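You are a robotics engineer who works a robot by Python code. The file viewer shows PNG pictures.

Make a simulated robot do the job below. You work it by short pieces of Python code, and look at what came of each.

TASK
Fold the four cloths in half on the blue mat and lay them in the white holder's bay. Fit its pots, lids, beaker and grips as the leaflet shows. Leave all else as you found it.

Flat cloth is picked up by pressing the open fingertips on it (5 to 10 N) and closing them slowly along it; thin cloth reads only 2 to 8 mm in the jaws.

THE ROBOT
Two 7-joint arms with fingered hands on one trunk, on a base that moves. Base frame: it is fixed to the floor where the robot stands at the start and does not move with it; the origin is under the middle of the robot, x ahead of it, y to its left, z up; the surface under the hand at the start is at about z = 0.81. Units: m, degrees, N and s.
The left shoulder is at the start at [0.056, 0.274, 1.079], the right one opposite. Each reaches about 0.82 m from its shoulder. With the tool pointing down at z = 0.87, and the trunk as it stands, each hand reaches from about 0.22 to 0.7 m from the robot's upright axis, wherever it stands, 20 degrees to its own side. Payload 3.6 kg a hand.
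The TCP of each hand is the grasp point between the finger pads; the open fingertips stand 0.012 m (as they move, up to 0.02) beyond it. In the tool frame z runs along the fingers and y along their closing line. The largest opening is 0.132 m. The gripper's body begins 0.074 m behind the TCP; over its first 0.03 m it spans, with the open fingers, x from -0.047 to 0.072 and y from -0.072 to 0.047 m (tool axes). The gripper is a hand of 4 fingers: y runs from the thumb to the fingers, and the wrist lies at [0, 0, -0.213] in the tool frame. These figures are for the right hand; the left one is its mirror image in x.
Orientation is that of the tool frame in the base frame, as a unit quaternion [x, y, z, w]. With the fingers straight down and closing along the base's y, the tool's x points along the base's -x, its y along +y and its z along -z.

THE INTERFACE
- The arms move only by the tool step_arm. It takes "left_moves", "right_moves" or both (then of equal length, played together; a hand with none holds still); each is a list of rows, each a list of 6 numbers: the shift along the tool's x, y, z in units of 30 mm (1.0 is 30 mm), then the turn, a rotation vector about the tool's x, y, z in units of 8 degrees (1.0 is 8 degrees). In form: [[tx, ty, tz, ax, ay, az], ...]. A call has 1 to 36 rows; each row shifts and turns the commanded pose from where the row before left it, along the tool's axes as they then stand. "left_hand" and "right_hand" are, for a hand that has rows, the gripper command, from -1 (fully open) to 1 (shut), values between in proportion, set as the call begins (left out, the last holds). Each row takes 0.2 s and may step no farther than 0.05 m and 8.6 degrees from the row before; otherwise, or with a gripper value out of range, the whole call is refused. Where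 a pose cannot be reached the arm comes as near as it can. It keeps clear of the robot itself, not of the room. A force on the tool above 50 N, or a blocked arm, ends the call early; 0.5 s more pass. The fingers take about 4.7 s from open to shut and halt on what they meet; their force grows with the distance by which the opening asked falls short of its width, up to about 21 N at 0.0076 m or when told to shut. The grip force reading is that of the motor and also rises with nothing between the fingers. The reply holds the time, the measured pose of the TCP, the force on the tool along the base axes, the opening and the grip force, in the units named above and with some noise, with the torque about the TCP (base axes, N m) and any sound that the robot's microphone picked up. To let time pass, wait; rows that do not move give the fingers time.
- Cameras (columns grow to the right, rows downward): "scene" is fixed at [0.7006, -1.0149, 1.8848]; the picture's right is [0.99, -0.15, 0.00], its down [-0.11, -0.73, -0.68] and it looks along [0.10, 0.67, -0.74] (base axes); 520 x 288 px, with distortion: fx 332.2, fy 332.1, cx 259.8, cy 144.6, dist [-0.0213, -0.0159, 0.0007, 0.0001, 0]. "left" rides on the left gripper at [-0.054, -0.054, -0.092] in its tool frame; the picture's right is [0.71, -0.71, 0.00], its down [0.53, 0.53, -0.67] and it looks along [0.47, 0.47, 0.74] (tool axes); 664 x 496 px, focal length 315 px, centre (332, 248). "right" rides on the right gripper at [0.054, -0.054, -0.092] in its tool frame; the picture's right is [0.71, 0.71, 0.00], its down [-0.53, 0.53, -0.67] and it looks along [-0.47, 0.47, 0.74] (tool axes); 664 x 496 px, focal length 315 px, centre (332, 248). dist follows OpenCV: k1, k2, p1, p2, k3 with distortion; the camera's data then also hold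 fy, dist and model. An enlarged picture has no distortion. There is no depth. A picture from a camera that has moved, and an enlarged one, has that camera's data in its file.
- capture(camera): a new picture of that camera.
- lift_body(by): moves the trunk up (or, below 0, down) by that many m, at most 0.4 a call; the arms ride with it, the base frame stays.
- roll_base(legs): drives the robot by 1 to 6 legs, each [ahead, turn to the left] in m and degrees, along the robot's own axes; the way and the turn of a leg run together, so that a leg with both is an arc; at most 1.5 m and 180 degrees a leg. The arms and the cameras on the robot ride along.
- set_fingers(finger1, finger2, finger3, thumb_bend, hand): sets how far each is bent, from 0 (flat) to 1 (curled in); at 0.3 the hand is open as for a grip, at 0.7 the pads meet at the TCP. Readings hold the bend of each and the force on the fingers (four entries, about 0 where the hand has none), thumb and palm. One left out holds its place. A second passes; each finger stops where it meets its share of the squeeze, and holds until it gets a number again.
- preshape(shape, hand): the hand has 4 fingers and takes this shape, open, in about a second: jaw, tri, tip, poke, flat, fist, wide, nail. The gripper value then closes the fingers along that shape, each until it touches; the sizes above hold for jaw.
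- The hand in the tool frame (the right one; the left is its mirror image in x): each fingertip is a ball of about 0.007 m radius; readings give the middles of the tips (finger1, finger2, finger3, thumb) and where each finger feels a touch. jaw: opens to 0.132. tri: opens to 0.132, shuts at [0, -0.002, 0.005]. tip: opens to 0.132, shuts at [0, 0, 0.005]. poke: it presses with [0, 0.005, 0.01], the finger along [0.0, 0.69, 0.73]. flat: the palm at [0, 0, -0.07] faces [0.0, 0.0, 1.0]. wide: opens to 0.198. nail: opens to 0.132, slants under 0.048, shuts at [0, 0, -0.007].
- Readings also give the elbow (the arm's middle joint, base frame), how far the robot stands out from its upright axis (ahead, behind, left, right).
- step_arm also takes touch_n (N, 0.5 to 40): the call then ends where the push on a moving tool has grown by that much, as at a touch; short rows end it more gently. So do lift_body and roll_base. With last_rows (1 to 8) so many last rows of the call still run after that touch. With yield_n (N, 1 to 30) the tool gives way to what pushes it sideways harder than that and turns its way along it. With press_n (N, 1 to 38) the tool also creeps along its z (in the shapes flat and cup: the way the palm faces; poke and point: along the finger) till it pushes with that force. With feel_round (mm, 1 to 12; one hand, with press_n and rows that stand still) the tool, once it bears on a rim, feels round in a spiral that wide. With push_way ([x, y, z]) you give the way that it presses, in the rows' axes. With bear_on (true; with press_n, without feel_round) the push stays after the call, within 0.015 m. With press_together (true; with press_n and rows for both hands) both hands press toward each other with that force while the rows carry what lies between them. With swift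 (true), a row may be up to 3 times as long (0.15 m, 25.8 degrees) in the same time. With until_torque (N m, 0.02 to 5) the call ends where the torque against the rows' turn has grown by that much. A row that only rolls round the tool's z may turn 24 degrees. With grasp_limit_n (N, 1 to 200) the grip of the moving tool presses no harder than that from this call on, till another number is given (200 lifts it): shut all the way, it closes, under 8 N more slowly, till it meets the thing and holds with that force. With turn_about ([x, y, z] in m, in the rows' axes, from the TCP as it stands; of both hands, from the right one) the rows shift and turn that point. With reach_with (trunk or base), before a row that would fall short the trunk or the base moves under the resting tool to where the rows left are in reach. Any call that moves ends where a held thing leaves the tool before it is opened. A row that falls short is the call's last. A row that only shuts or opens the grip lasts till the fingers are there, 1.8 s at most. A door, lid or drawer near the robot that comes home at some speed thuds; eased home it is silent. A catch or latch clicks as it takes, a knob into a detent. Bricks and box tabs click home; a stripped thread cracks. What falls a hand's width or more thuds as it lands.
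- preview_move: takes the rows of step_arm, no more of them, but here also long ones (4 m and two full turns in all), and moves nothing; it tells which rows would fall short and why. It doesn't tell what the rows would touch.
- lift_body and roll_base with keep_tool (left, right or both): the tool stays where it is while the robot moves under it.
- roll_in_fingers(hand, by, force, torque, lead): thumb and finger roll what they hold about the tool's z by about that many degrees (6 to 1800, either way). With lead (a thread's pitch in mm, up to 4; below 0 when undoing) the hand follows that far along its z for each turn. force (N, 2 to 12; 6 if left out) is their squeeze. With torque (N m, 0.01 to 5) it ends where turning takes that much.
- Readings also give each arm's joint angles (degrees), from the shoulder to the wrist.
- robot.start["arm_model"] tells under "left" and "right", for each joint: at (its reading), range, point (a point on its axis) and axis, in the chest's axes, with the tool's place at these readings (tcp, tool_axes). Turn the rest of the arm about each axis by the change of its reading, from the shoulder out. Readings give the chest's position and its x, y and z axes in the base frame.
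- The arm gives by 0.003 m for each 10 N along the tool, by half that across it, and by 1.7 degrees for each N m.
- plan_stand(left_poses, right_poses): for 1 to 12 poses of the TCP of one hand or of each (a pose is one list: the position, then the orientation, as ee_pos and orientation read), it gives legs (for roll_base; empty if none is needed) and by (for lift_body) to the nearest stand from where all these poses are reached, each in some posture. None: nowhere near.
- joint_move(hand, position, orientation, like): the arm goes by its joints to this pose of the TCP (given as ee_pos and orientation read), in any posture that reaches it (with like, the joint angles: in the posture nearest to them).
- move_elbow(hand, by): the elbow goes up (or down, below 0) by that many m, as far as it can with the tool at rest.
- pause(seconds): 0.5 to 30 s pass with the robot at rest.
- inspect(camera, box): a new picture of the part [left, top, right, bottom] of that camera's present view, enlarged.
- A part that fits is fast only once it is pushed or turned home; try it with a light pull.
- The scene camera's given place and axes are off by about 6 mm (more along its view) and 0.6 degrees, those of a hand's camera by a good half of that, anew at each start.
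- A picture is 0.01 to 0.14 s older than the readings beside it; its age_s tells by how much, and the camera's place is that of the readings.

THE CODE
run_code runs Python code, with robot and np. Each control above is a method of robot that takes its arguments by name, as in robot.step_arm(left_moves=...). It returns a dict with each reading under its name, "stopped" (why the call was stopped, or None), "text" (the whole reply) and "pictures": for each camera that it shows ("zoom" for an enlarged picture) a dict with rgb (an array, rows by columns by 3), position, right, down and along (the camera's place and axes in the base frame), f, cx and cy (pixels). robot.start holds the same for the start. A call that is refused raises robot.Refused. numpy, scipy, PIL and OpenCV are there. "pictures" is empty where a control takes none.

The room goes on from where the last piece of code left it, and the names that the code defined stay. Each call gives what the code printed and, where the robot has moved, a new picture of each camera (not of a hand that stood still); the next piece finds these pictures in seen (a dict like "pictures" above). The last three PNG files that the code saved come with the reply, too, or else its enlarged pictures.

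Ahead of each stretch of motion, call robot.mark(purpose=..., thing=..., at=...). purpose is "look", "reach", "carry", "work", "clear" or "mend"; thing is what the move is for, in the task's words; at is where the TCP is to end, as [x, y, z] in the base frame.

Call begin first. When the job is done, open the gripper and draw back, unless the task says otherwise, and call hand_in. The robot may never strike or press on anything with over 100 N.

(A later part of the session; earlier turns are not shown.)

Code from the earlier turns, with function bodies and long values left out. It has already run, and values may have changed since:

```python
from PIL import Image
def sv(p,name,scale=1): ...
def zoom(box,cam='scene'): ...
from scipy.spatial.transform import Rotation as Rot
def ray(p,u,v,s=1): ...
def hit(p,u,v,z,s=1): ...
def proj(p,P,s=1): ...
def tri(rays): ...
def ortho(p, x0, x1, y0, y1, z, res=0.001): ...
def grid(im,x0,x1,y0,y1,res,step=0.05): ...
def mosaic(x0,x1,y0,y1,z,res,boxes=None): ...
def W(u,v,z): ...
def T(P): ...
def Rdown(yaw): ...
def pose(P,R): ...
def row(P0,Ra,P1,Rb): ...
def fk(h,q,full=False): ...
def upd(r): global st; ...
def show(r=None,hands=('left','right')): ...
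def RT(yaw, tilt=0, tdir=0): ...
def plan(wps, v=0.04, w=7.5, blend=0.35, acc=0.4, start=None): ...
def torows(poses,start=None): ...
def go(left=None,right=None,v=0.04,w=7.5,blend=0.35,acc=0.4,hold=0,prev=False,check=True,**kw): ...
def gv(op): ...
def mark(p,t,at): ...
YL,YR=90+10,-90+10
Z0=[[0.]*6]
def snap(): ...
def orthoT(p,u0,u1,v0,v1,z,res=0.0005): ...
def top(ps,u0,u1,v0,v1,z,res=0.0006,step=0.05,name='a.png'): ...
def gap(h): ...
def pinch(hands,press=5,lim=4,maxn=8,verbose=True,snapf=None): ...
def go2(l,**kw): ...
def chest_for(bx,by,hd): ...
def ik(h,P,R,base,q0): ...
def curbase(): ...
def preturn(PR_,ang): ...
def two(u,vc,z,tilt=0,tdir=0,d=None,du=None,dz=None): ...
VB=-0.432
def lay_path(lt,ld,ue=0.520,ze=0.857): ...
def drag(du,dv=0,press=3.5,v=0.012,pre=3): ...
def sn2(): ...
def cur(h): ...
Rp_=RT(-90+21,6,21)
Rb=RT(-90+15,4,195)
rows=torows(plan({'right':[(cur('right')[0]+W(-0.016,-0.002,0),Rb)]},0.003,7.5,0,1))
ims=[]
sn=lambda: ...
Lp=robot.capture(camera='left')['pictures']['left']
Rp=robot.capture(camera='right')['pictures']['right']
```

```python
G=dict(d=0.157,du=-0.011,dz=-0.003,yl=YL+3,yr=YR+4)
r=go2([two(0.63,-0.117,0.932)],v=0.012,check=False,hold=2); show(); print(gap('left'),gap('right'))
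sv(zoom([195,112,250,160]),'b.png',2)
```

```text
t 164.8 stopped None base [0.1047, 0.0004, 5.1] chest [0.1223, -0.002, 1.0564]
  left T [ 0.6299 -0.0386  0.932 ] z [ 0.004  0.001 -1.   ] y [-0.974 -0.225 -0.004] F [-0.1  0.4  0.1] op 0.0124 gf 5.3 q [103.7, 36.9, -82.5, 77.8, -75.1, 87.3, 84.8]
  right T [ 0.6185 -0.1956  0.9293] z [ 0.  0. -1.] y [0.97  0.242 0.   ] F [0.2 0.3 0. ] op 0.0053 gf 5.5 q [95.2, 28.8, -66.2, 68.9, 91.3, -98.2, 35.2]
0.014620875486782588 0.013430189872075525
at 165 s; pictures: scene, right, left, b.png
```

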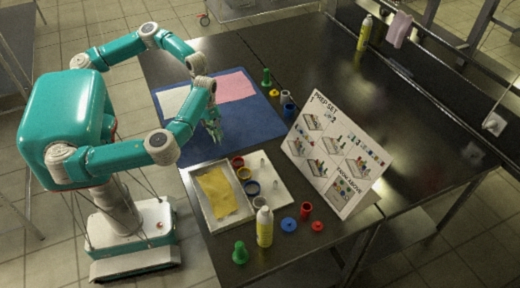

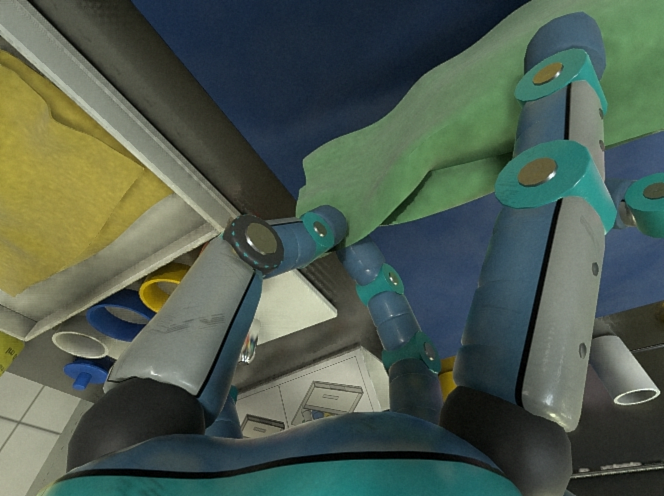

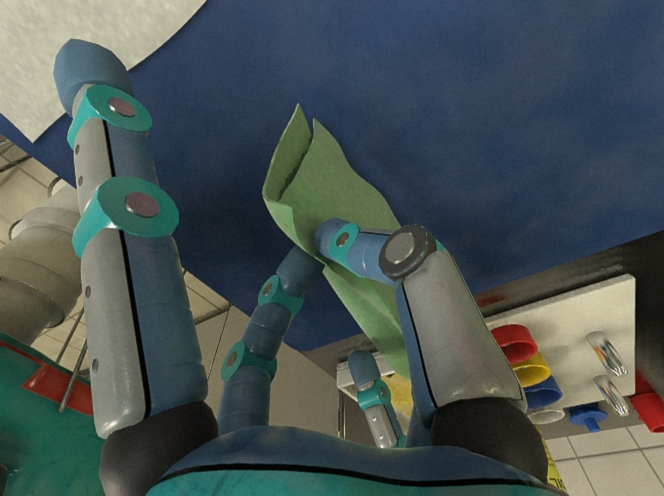

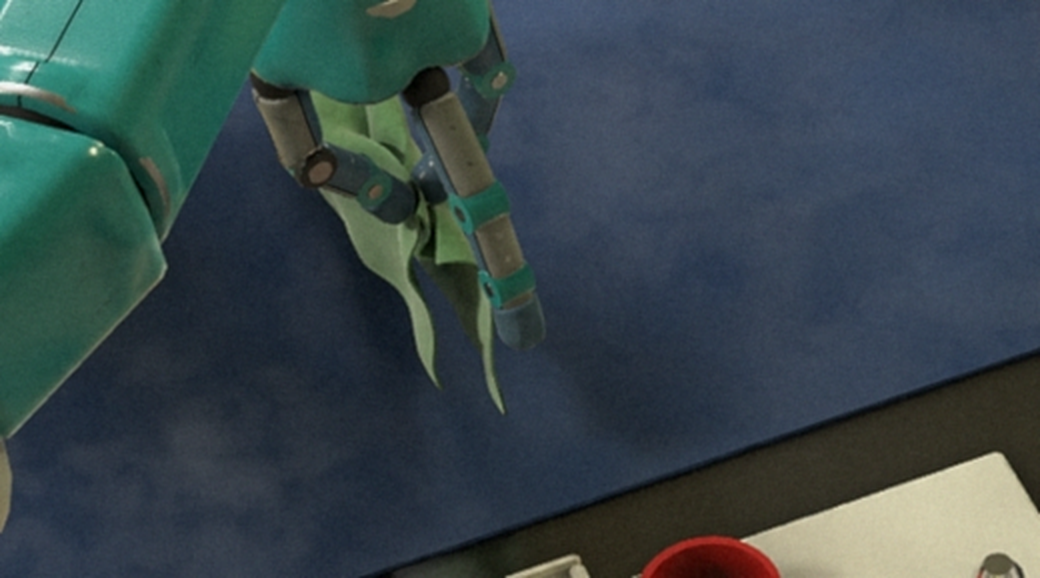

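```python
mark('work','green cloth',W(0.675,-0.04,0.835))
r=go2([two(0.575,-0.117,0.925,3),two(0.61,-0.117,0.88,6),two(0.680,-0.117,0.834,8)],v=0.015,check=False,hold=2); show()
A3=zoom([185,110,255,170]); sv(A3,'c.png',2)
top([robot.capture(camera='left')['pictures']['left'],robot.capture(camera='right')['pictures']['right'],A3],0.52,0.74,-0.26,0.04,0.818,name='b.png')
```

```text
t 168.4 stopped None base [0.1047, 0.0004, 5.1] chest [0.1222, -0.0022, 1.0556]
  left T [ 0.6798 -0.039   0.8339] z [ 0.135  0.    -0.991] y [-0.965 -0.226 -0.132] F [ 0.9  0.1 -0.1] op 0.0122 gf 5.7 q [95.9, 32.2, -88.0, 72.4, -87.5, 75.6, 83.2]
  right T [ 0.6689 -0.1953  0.8309] z [ 0.14   0.002 -0.99 ] y [0.961 0.239 0.136] F [0.1 0.2 0.2] op 0.0053 gf 5.2 q [88.0, 23.6, -71.1, 61.8, 80.2, -83.3, 31.3]
at 168 s; pictures: scene, right, left, c.png, b.png
```

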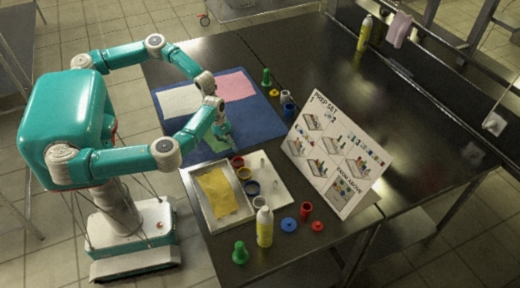

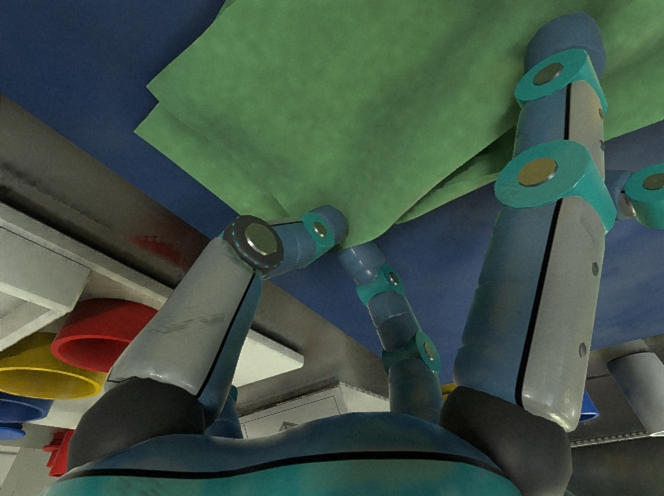

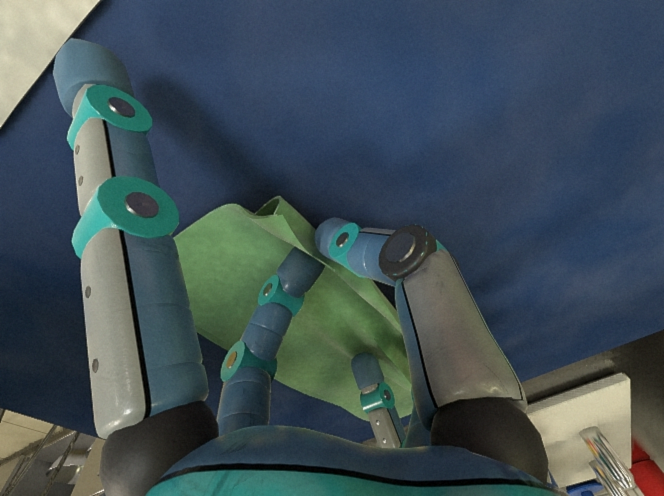

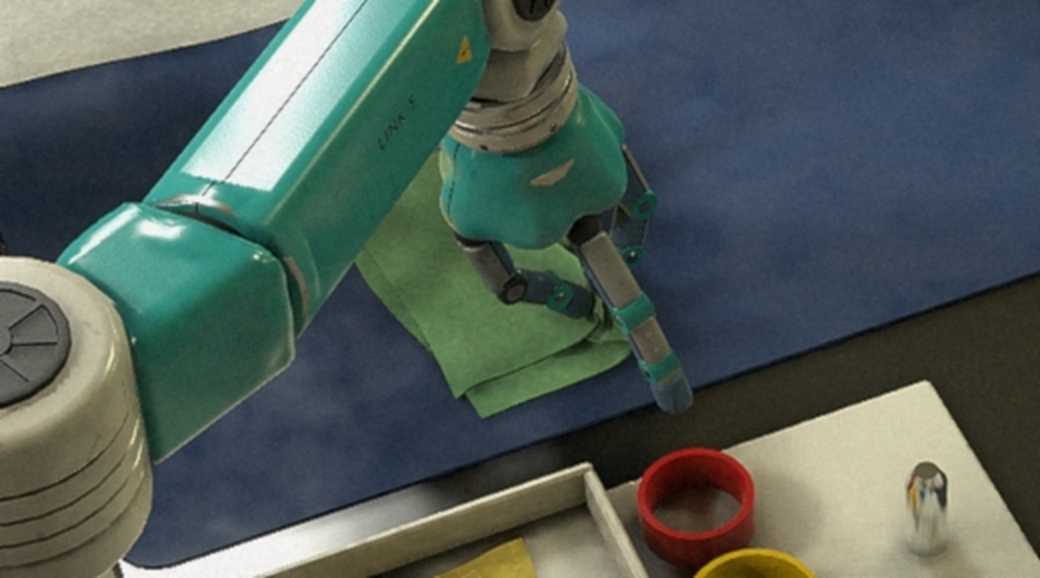

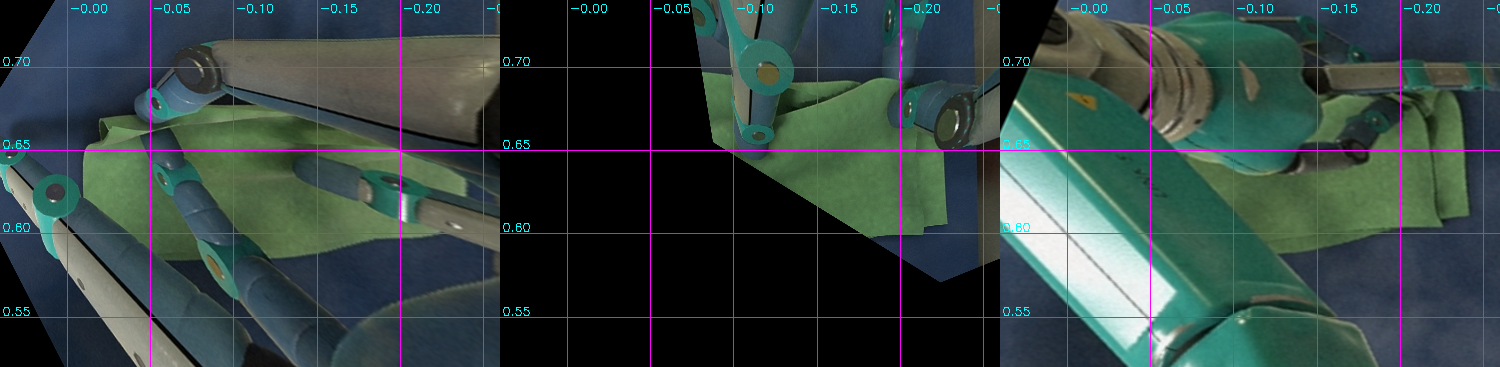

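```python
sv(zoom([208,138,238,158]),'a.png',2)
sv(zoom([230,120,520,300],'right'),'b.png',1.5)
sv(zoom([200,170,430,400],'left'),'c.png',1.5)
```

```text
at 168 s; pictures: a.png, b.png, c.png
```

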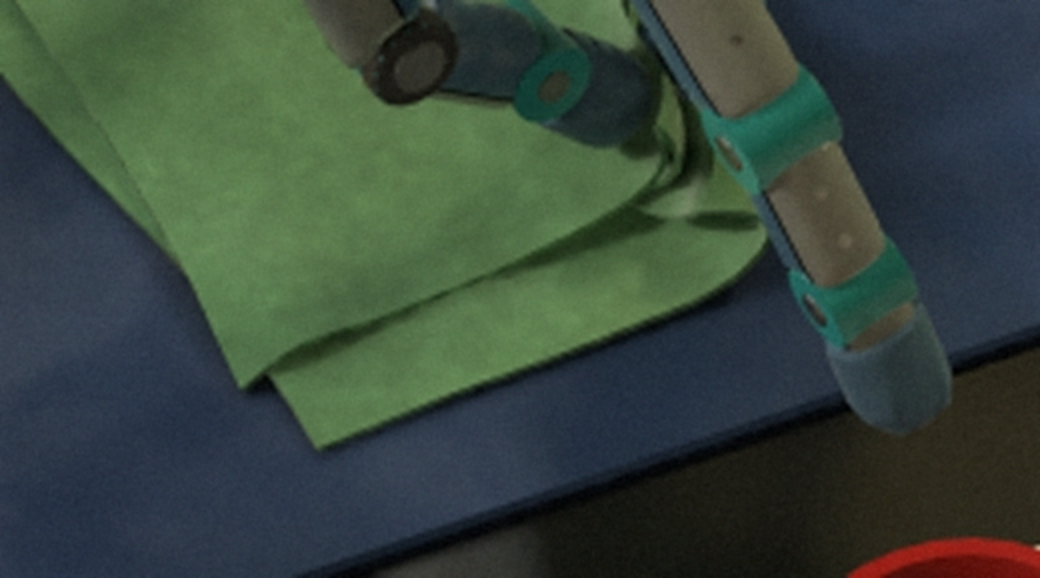

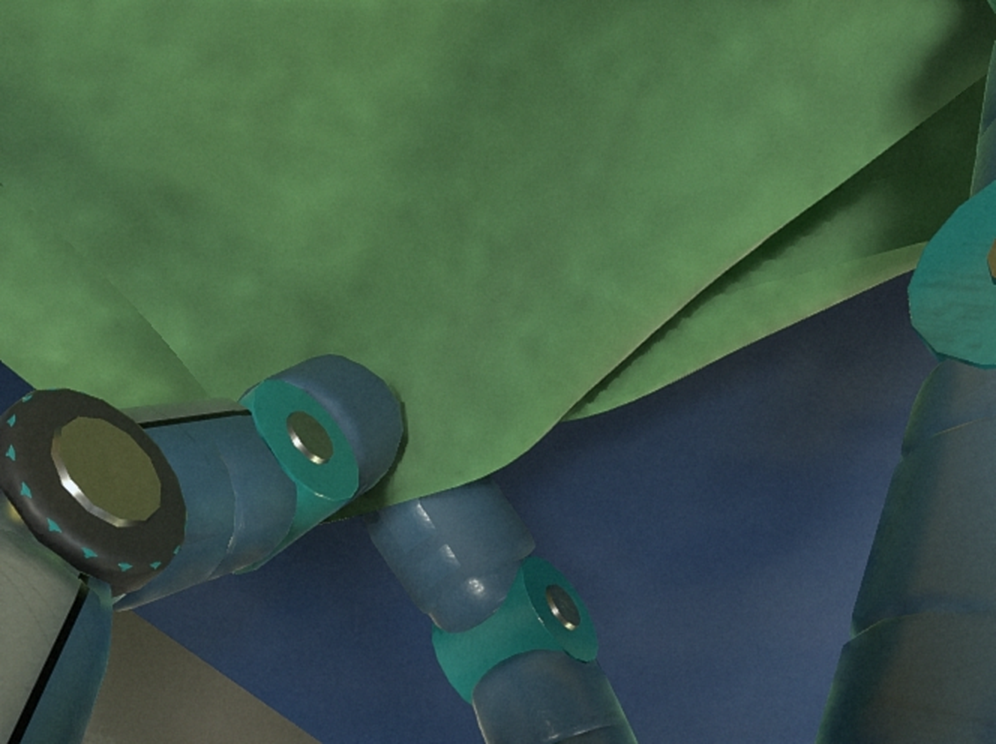

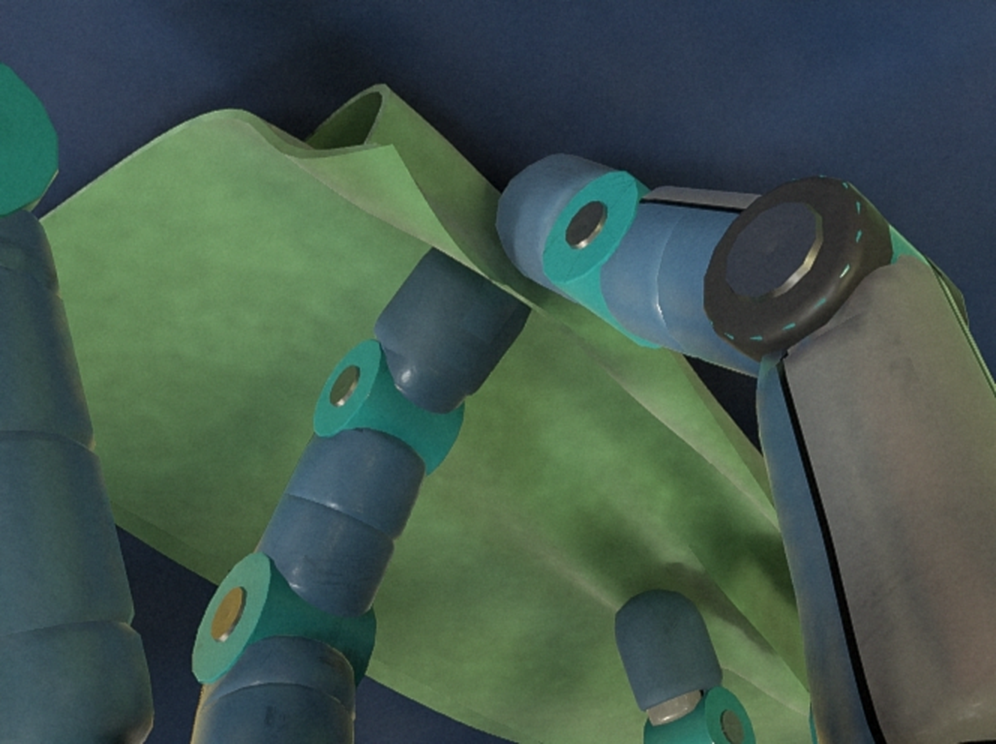

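```python
def preturn(PR_,ang):
    b=curbase(); hd=np.radians(b[2]); c=np.array([b[0],b[1],0])+0.045*np.array([np.cos(hd),np.sin(hd),0]); Rz=Rot.from_euler('z',-ang,degrees=True)
    return (c+Rz.apply(PR_[0]-c),Rz*PR_[1])
def lean(p,lt,ld): return ((p[0][0],RT(G['yl'],lt,ld)),p[1])
hov=lean(two(0.515,VB,0.975,10,0),15,-50)
mark('carry','green cloth',hov[0][0])
pre=tuple(preturn(p,-19) for p in hov)
print([T(p[0]) for p in pre])
l=[two(0.645,-0.117,0.90,8),two(0.62,-0.14,0.975,8),pre]
go2(l,v=0.02,w=5,blend=0.45,prev=True)
```

```text
[array([ 0.5971, -0.216 ,  0.975 ]), array([ 0.6378, -0.3681,  0.972 ])]
17 rows: every row is in reach
at 168 s; pictures: scene
```

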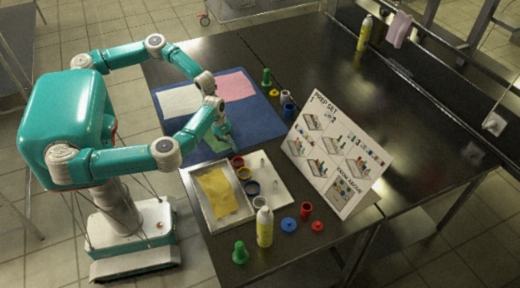

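```python
r=go2(l,v=0.02,w=5,blend=0.45,check=False)
r=upd(robot.roll_base(legs=[[0,-19]])); show()
path=[lean(two(0.505,VB,0.94,10,0),15,-50),lean(two(0.535,VB,0.895,14,0),18,-38),lean(two(0.597,VB,0.862,18,0),21,-28)]
go2(path,v=0.014,w=4,prev=True)
A3=zoom([185,135,265,240]); sv(A3,'c.png',2)
```

```text
t 174.2 stopped None base [0.1094, 0.0104, -13.5] chest [0.124, 0.0097, 1.0561]
  left T [ 0.5188 -0.348   0.9754] z [ 0.168 -0.196 -0.966] y [-0.963 -0.243 -0.118] F [1.3 0.5 0.1] op 0.0122 gf 4.8 q [114.6, 13.5, -81.7, 60.3, -80.3, 79.9, 112.9]
  right T [ 0.5092 -0.5057  0.972 ] z [ 0.176 -0.006 -0.984] y [0.954 0.249 0.169] F [ 0.1 -0.   0. ] op 0.0053 gf 5.6 q [90.6, 52.3, -61.9, 75.7, 90.9, -93.4, -0.4]
13 rows: every row is in reach
at 174 s; pictures: scene, right, left, c.png
```

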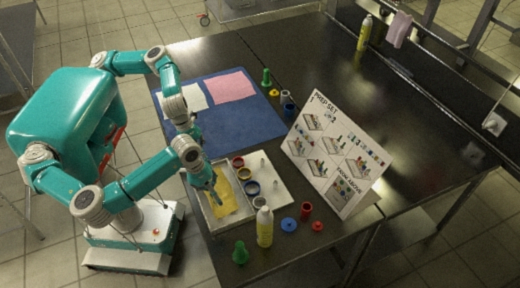

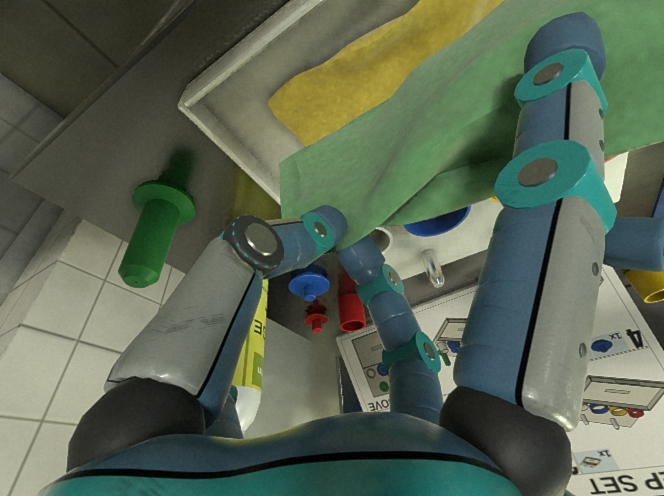

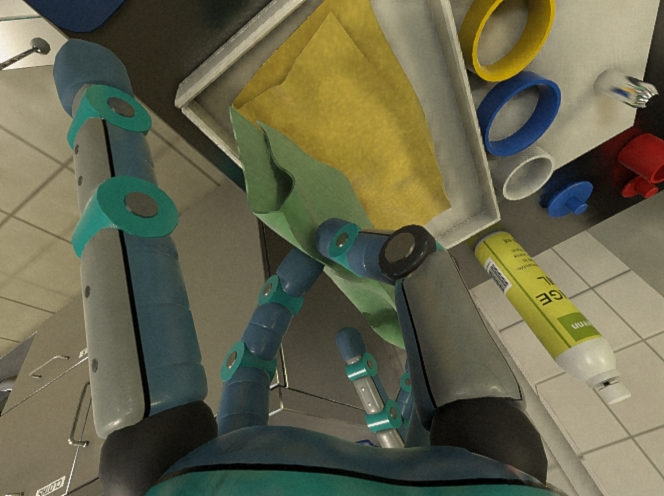

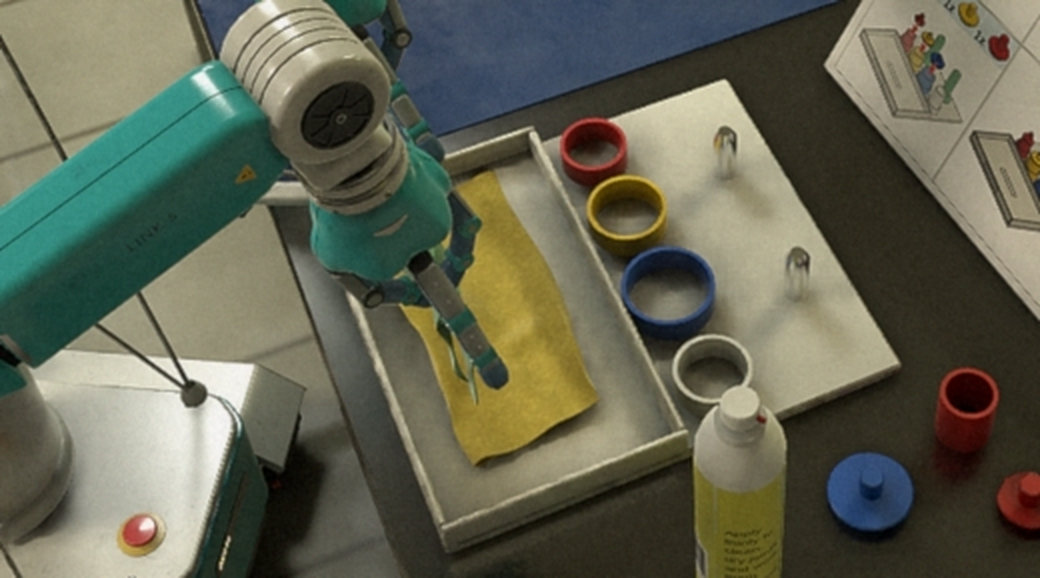

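```python
G2r=zoom([100,160,400,350],'right')
mark('carry','green cloth',path[-1][0][0])
r=go2(path,v=0.014,w=4,check=False,hold=1); show()
A3=zoom([185,145,265,240]); sv(A3,'c.png',2)
top([robot.capture(camera='left')['pictures']['left'],robot.capture(camera='right')['pictures']['right'],A3],0.44,0.70,-0.61,-0.28,0.828,name='b.png')
```

```text
t 180.6 stopped None base [0.1094, 0.0104, -13.5] chest [0.1239, 0.0097, 1.0561]
  left T [ 0.5964 -0.3537  0.8617] z [ 0.314 -0.168 -0.935] y [-0.932 -0.244 -0.269] F [ 2.  -0.   0.3] op 0.0122 gf 5.3 q [104.9, 7.5, -91.5, 50.2, -90.7, 70.0, 107.7]
  right T [ 0.5855 -0.5102  0.8598] z [ 0.309 -0.002 -0.951] y [0.923 0.242 0.299] F [ 0.1 -0.1  0.2] op 0.0053 gf 5.3 q [81.8, 40.7, -63.2, 62.0, 80.8, -75.5, -5.9]
at 181 s; pictures: scene, right, left, c.png, b.png
```

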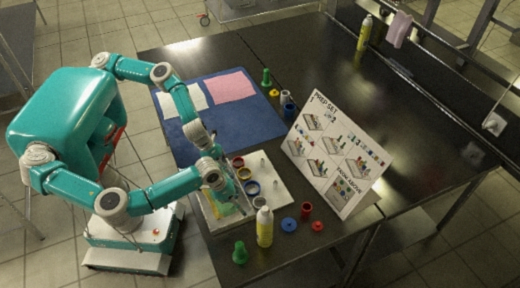

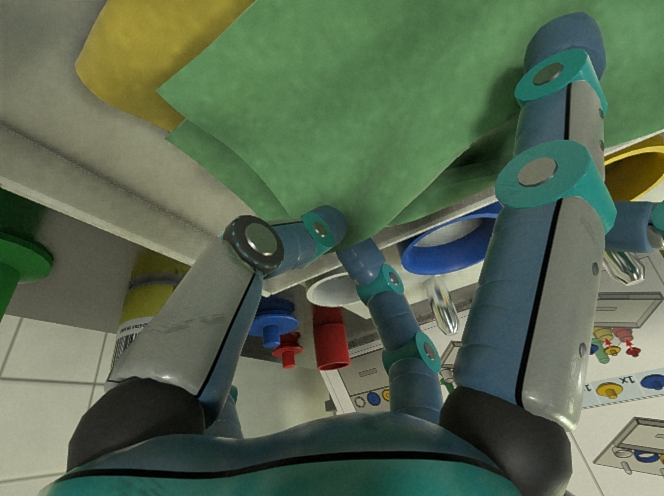

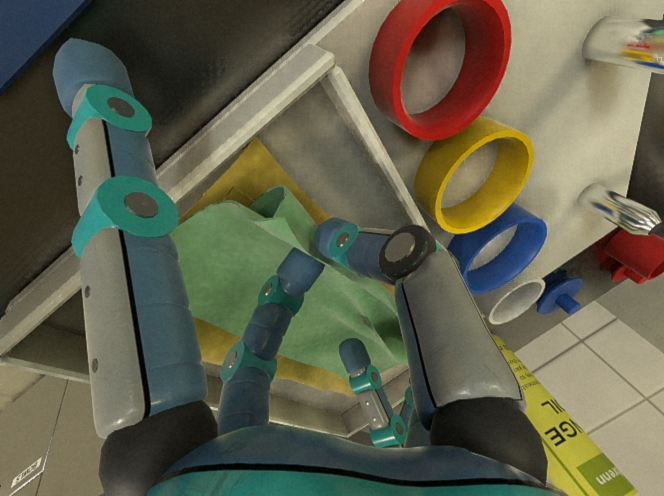

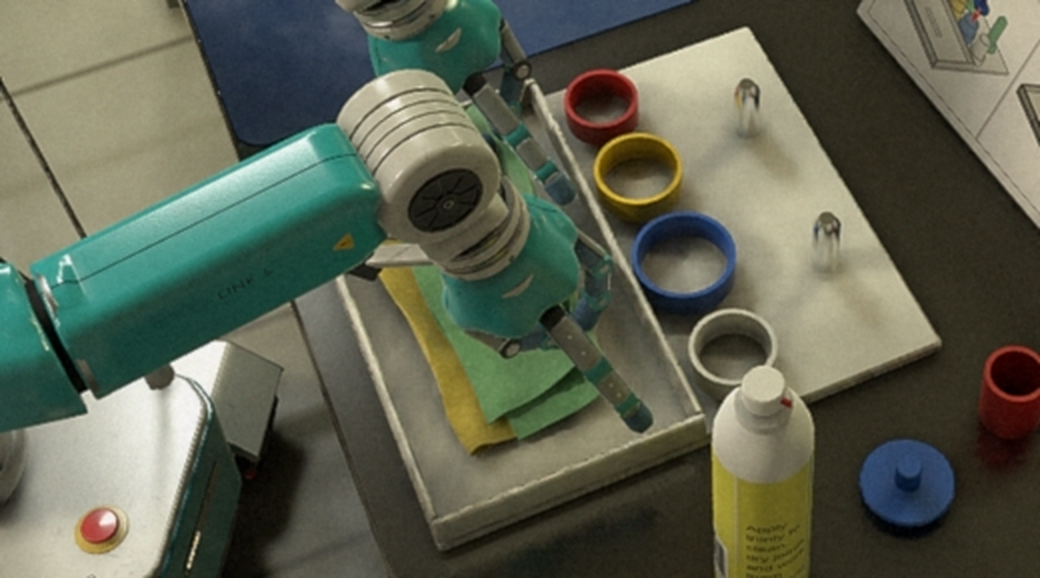

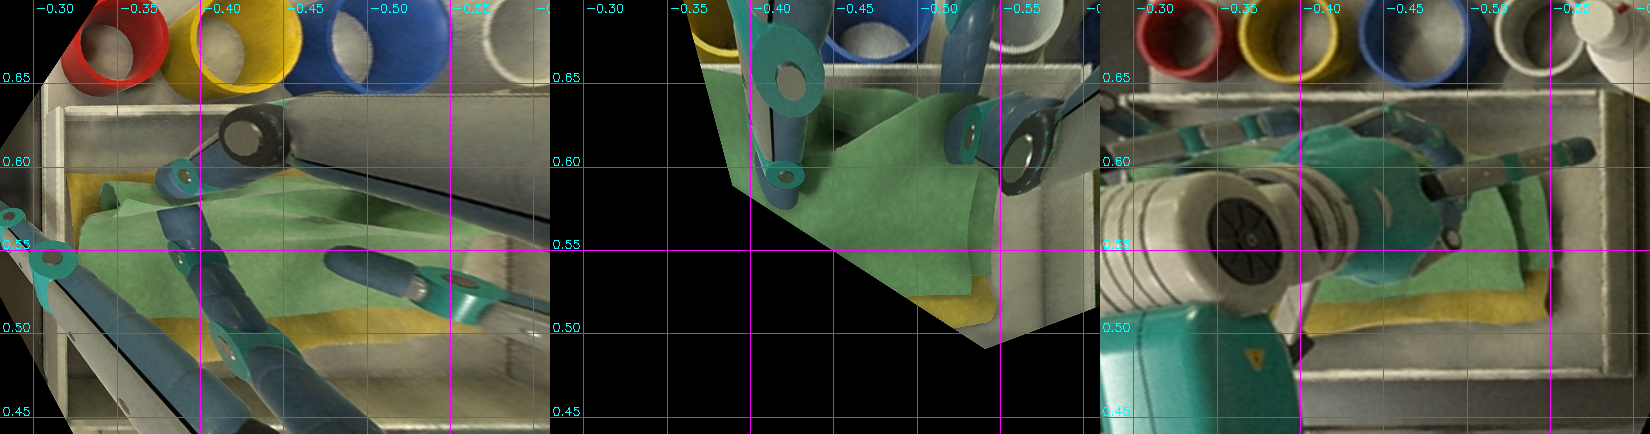

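```python
mark('clear','green cloth',W(0.585,-0.35,0.93))
r=upd(robot.step_arm(left_moves=Z0*2,right_moves=Z0*2,left_hand=gv(0.036),right_hand=gv(0.036)))
PL,RL=cur('left'); PR,RR=cur('right')
r=go(left=[(PL+W(-0.005,0,0.075),RL)],right=[(PR+W(-0.005,0,0.075),RR)],v=0.02,check=False); show()
A3=zoom([185,145,265,240]); sv(A3,'c.png',2)
top([robot.capture(camera='left')['pictures']['left'],robot.capture(camera='right')['pictures']['right'],A3],0.44,0.70,-0.61,-0.28,0.828,name='b.png')
```

```text
t 183.7 stopped None base [0.1094, 0.0104, -13.5] chest [0.1239, 0.0097, 1.0557]
  left T [ 0.5921 -0.3538  0.9368] z [ 0.314 -0.168 -0.935] y [-0.932 -0.244 -0.269] F [2.3 0.1 0.2] op 0.0359 gf 0.1 q [111.4, 9.7, -87.7, 49.6, -86.9, 76.4, 105.1]
  right T [ 0.5804 -0.5103  0.9347] z [ 0.309 -0.005 -0.951] y [0.923 0.245 0.298] F [ 0.1 -0.1  0.1] op 0.037 gf 0.1 q [88.5, 43.3, -62.1, 62.6, 84.7, -82.2, -5.8]
at 184 s; pictures: scene, right, left, c.png, b.png
```

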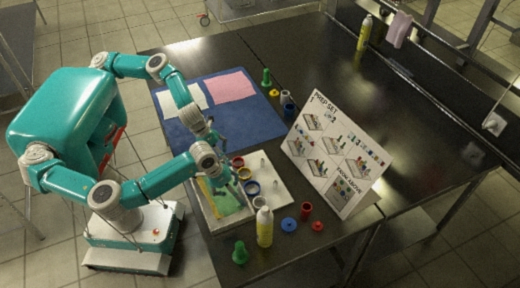

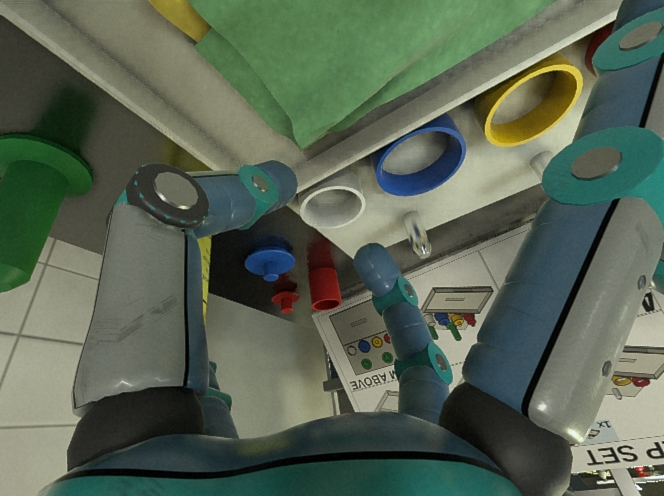

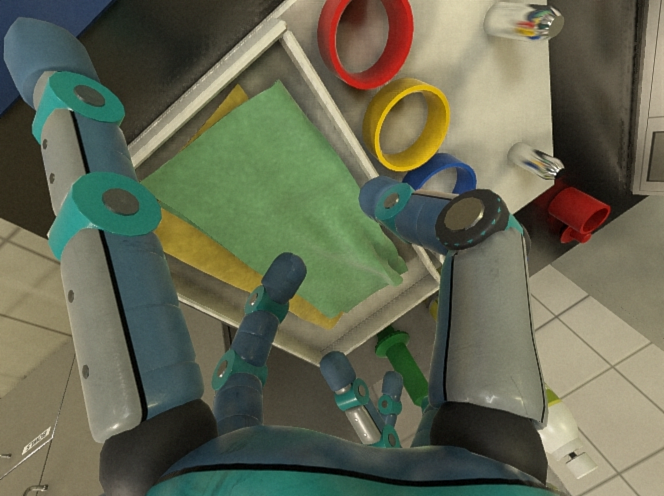

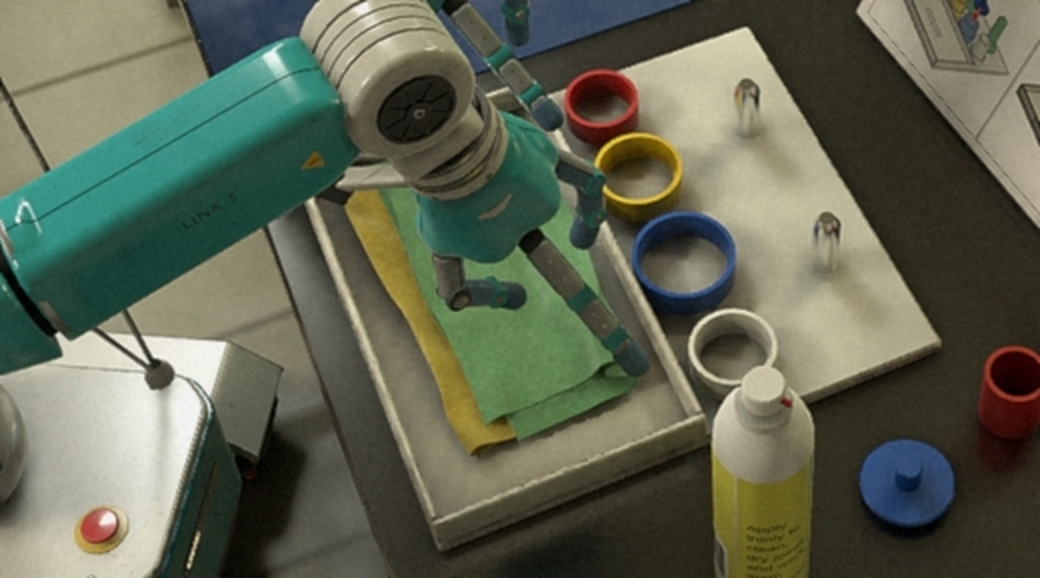

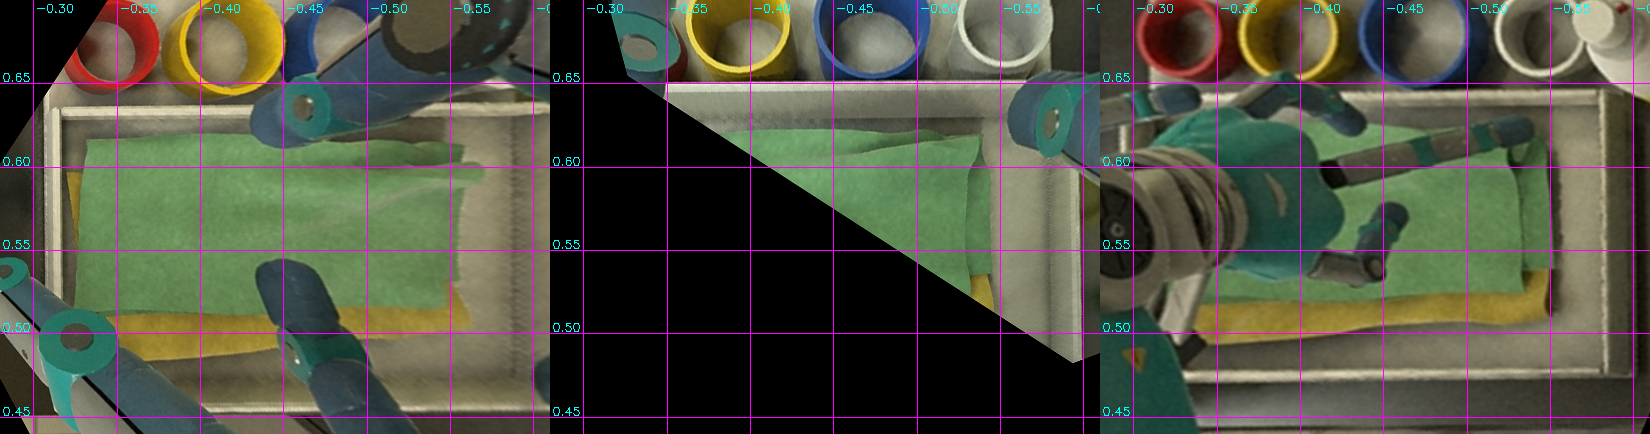

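```python
mark('reach','white cloth',W(0.563,0.252,0.85))
r=upd(robot.roll_base(legs=[[-0.012,42.5]])); show()
Lp=robot.capture(camera='left')['pictures']['left'];Rp=robot.capture(camera='right')['pictures']['right']
top([Lp,Rp,zoom([145,70,245,140])],0.42,0.72,0.02,0.32,0.815,name='b.png')
sv(zoom([185,145,265,240]),'c.png',2)
```

```text
t 186.8 stopped None base [0.1148, -0.024, 29.2] chest [0.1265, -0.0169, 1.0559]
  left T [0.6863 0.0278 0.9365] z [ 0.345  0.092 -0.934] y [-0.511 -0.816 -0.27 ] F [1.3 1.3 0. ] op 0.0359 gf 0.0 q [111.4, 10.0, -87.9, 50.1, -86.9, 76.5, 105.8]
  right T [ 0.7837 -0.0953  0.9341] z [ 0.228  0.207 -0.951] y [0.513 0.805 0.298] F [ 0.2 -0.1  0.1] op 0.037 gf 0.0 q [88.4, 43.3, -62.1, 62.8, 84.6, -82.2, -5.5]
at 187 s; pictures: scene, right, left, b.png, c.png
```

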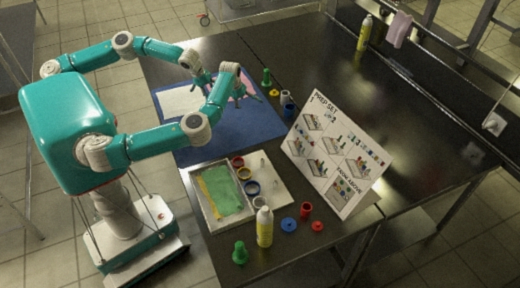

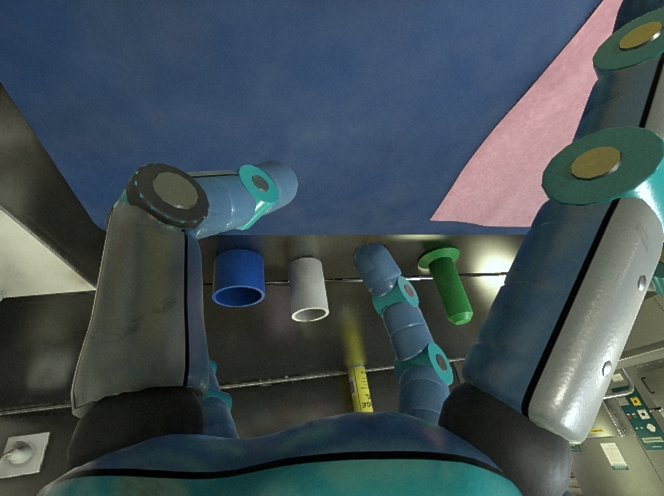

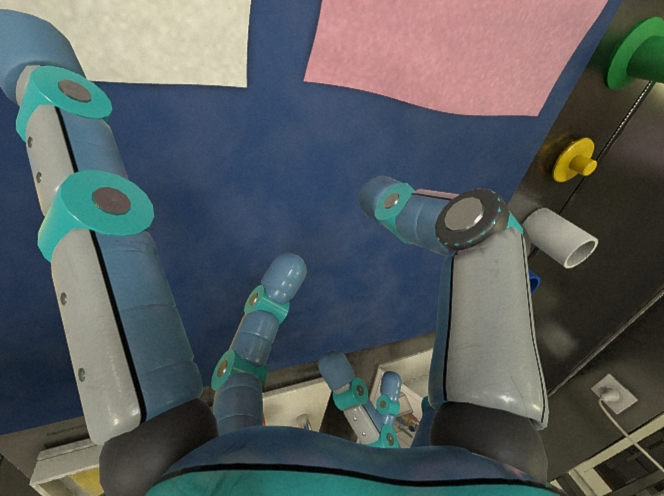

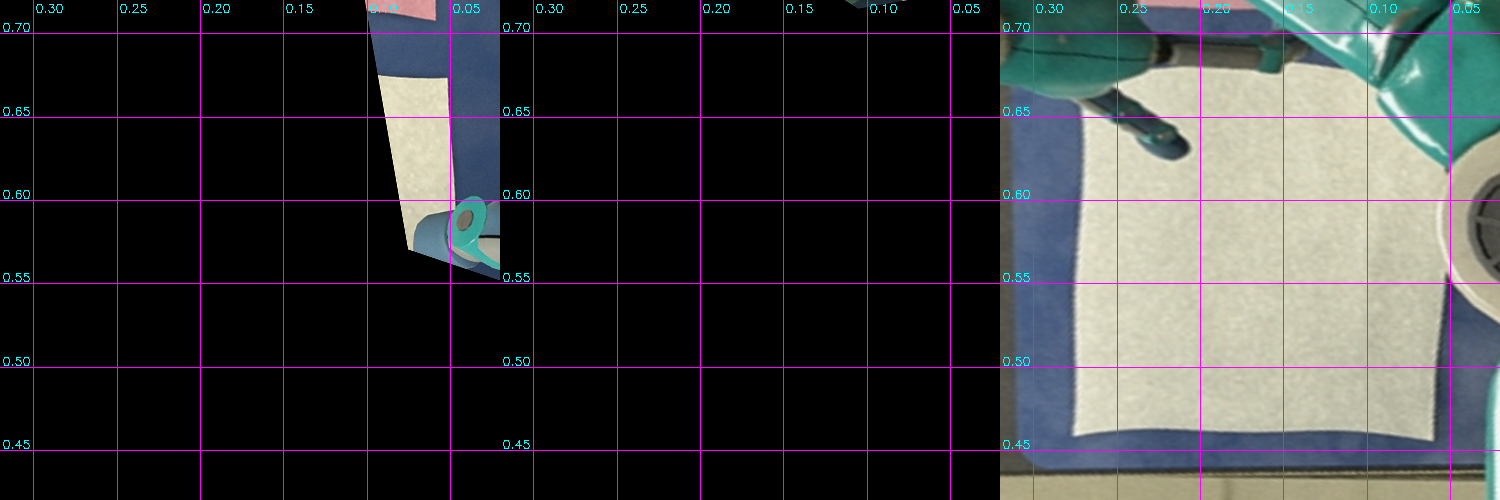

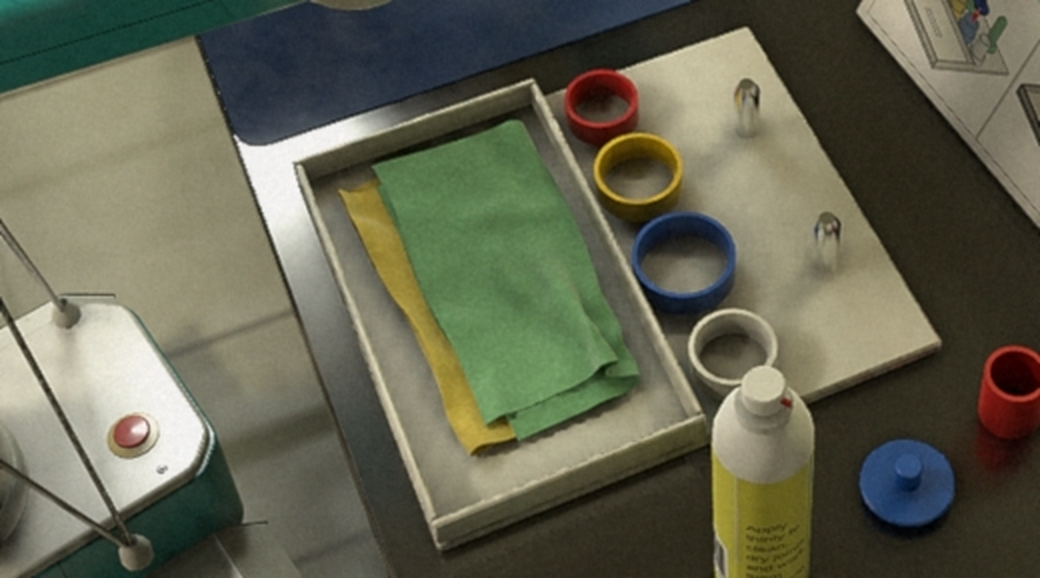

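```python
F1=zoom([190,225,350,345],'right'); F2=zoom([390,225,510,335],'right'); F3=zoom([500,0,664,290],'left'); Ffull=dict(seen)
YA=11
RLs=RT(90+YA,4,YA); RRs=RT(-90+YA,4,180+YA)
umL,umR=0.566,0.563
mark('reach','white cloth',W(umL-0.003,0.245,0.83))
wl=[(W(0.59,0.225,0.90),RLs),(W(umL-0.003,0.245,0.845),RLs)]; wr=[(W(0.61,0.045,0.90),RRs),(W(umR+0.003,0.080,0.842),RRs)]
r=go(left=wl,right=wr,v=0.035,left_hand=gv(0.03),right_hand=gv(0.03)); show()
Lp=robot.capture(camera='left')['pictures']['left'];Rp=robot.capture(camera='right')['pictures']['right']
top([Lp,Rp,zoom([145,70,245,140])],0.42,0.72,0.02,0.32,0.815,name='b.png')
```

```text
t 189.3 stopped None base [0.1147, -0.0239, 29.1] chest [0.1266, -0.0169, 1.0541]
  left T [0.5624 0.2452 0.8458] z [ 0.067  0.013 -0.998] y [-0.98  -0.187 -0.068] F [0.6 0.7 0.1] op 0.0294 gf 0.1 q [94.5, 50.7, -87.8, 92.8, -84.5, 75.4, 57.7]
  right T [0.566  0.0802 0.842 ] z [-0.068 -0.014 -0.998] y [ 0.98   0.188 -0.07 ] F [0.  0.  0.3] op 0.029 gf 0.1 q [89.7, 15.5, -68.2, 67.9, 87.4, -93.8, 72.1]
at 189 s; pictures: scene, right, left, b.png
```

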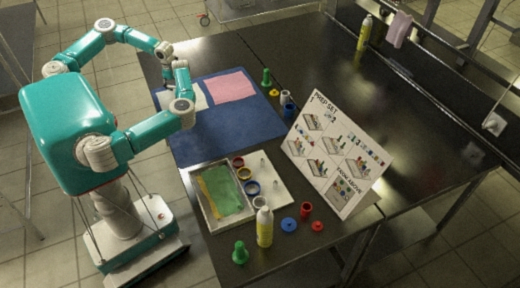

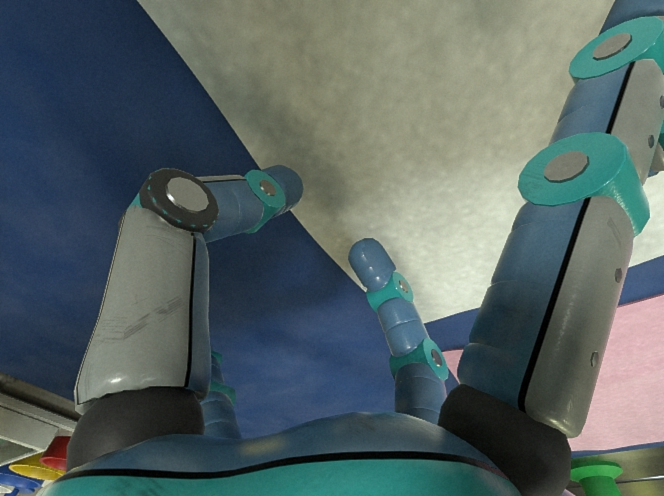

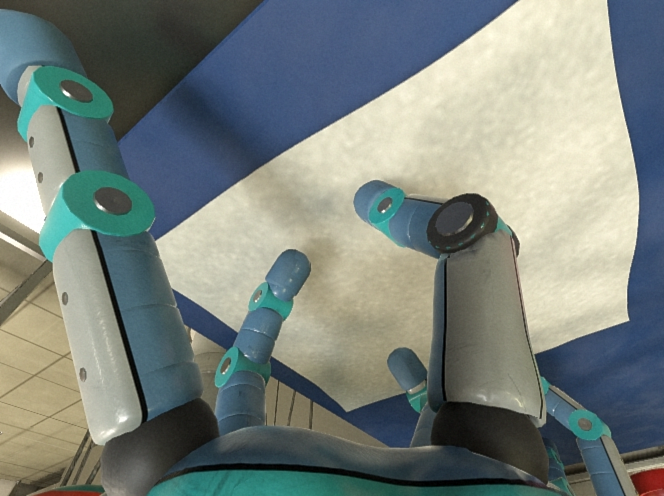

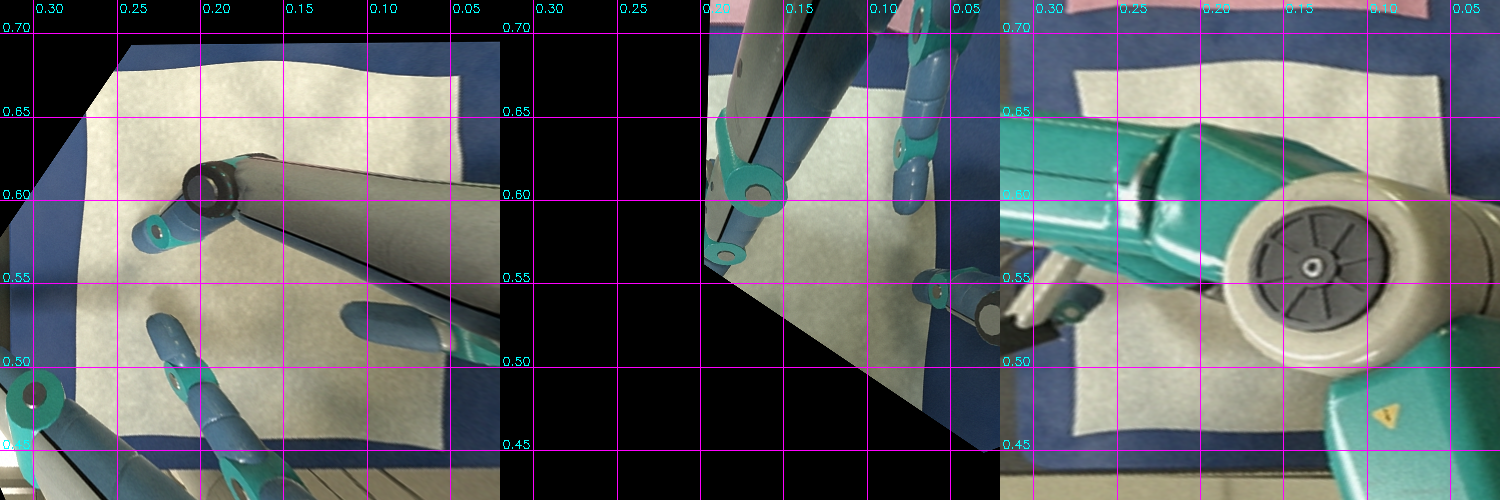

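```python
def seed(umL,vL,umR,vR,push=0.013):
    r=go(left=[(W(umL-0.003,vL,0.8305),RLs)],right=[(W(umR+0.003,vR,0.8275),RRs)],v=0.012,check=False)
    rows=torows(plan({'left':[(cur('left')[0]+W(push,0,0),RLs)],'right':[(cur('right')[0]+W(-push,0,0),RRs)]},0.003,7.5,0,1))
    r=upd(robot.step_arm(press_n=4,**{k:Z0*5+x for k,x in rows.items()})); show()
mark('work','white cloth',W(umL+0.01,0.245,0.828))
seed(0.5665,0.245,0.561,0.083)
Lp=robot.capture(camera='left')['pictures']['left'];Rp=robot.capture(camera='right')['pictures']['right']
top([Lp,Rp,zoom([145,70,245,140])],0.42,0.72,0.02,0.32,0.815,name='b.png')
```

```text
t 192.8 stopped None base [0.1147, -0.024, 29.2] chest [0.1266, -0.0171, 1.054]
  left T [0.5765 0.245  0.8285] z [ 0.068  0.017 -0.998] y [-0.978 -0.198 -0.071] F [-0.9  0.4  1.8] op 0.0269 gf 0.1 q [93.0, 47.8, -88.3, 88.3, -85.6, 74.4, 56.5]
  right T [0.551  0.0827 0.8254] z [-0.066 -0.012 -0.998] y [ 0.979  0.191 -0.067] F [1.3 0.1 1.7] op 0.0275 gf 0.0 q [87.9, 15.2, -68.9, 71.1, 85.8, -92.5, 75.0]
at 193 s; pictures: scene, right, left, b.png
```

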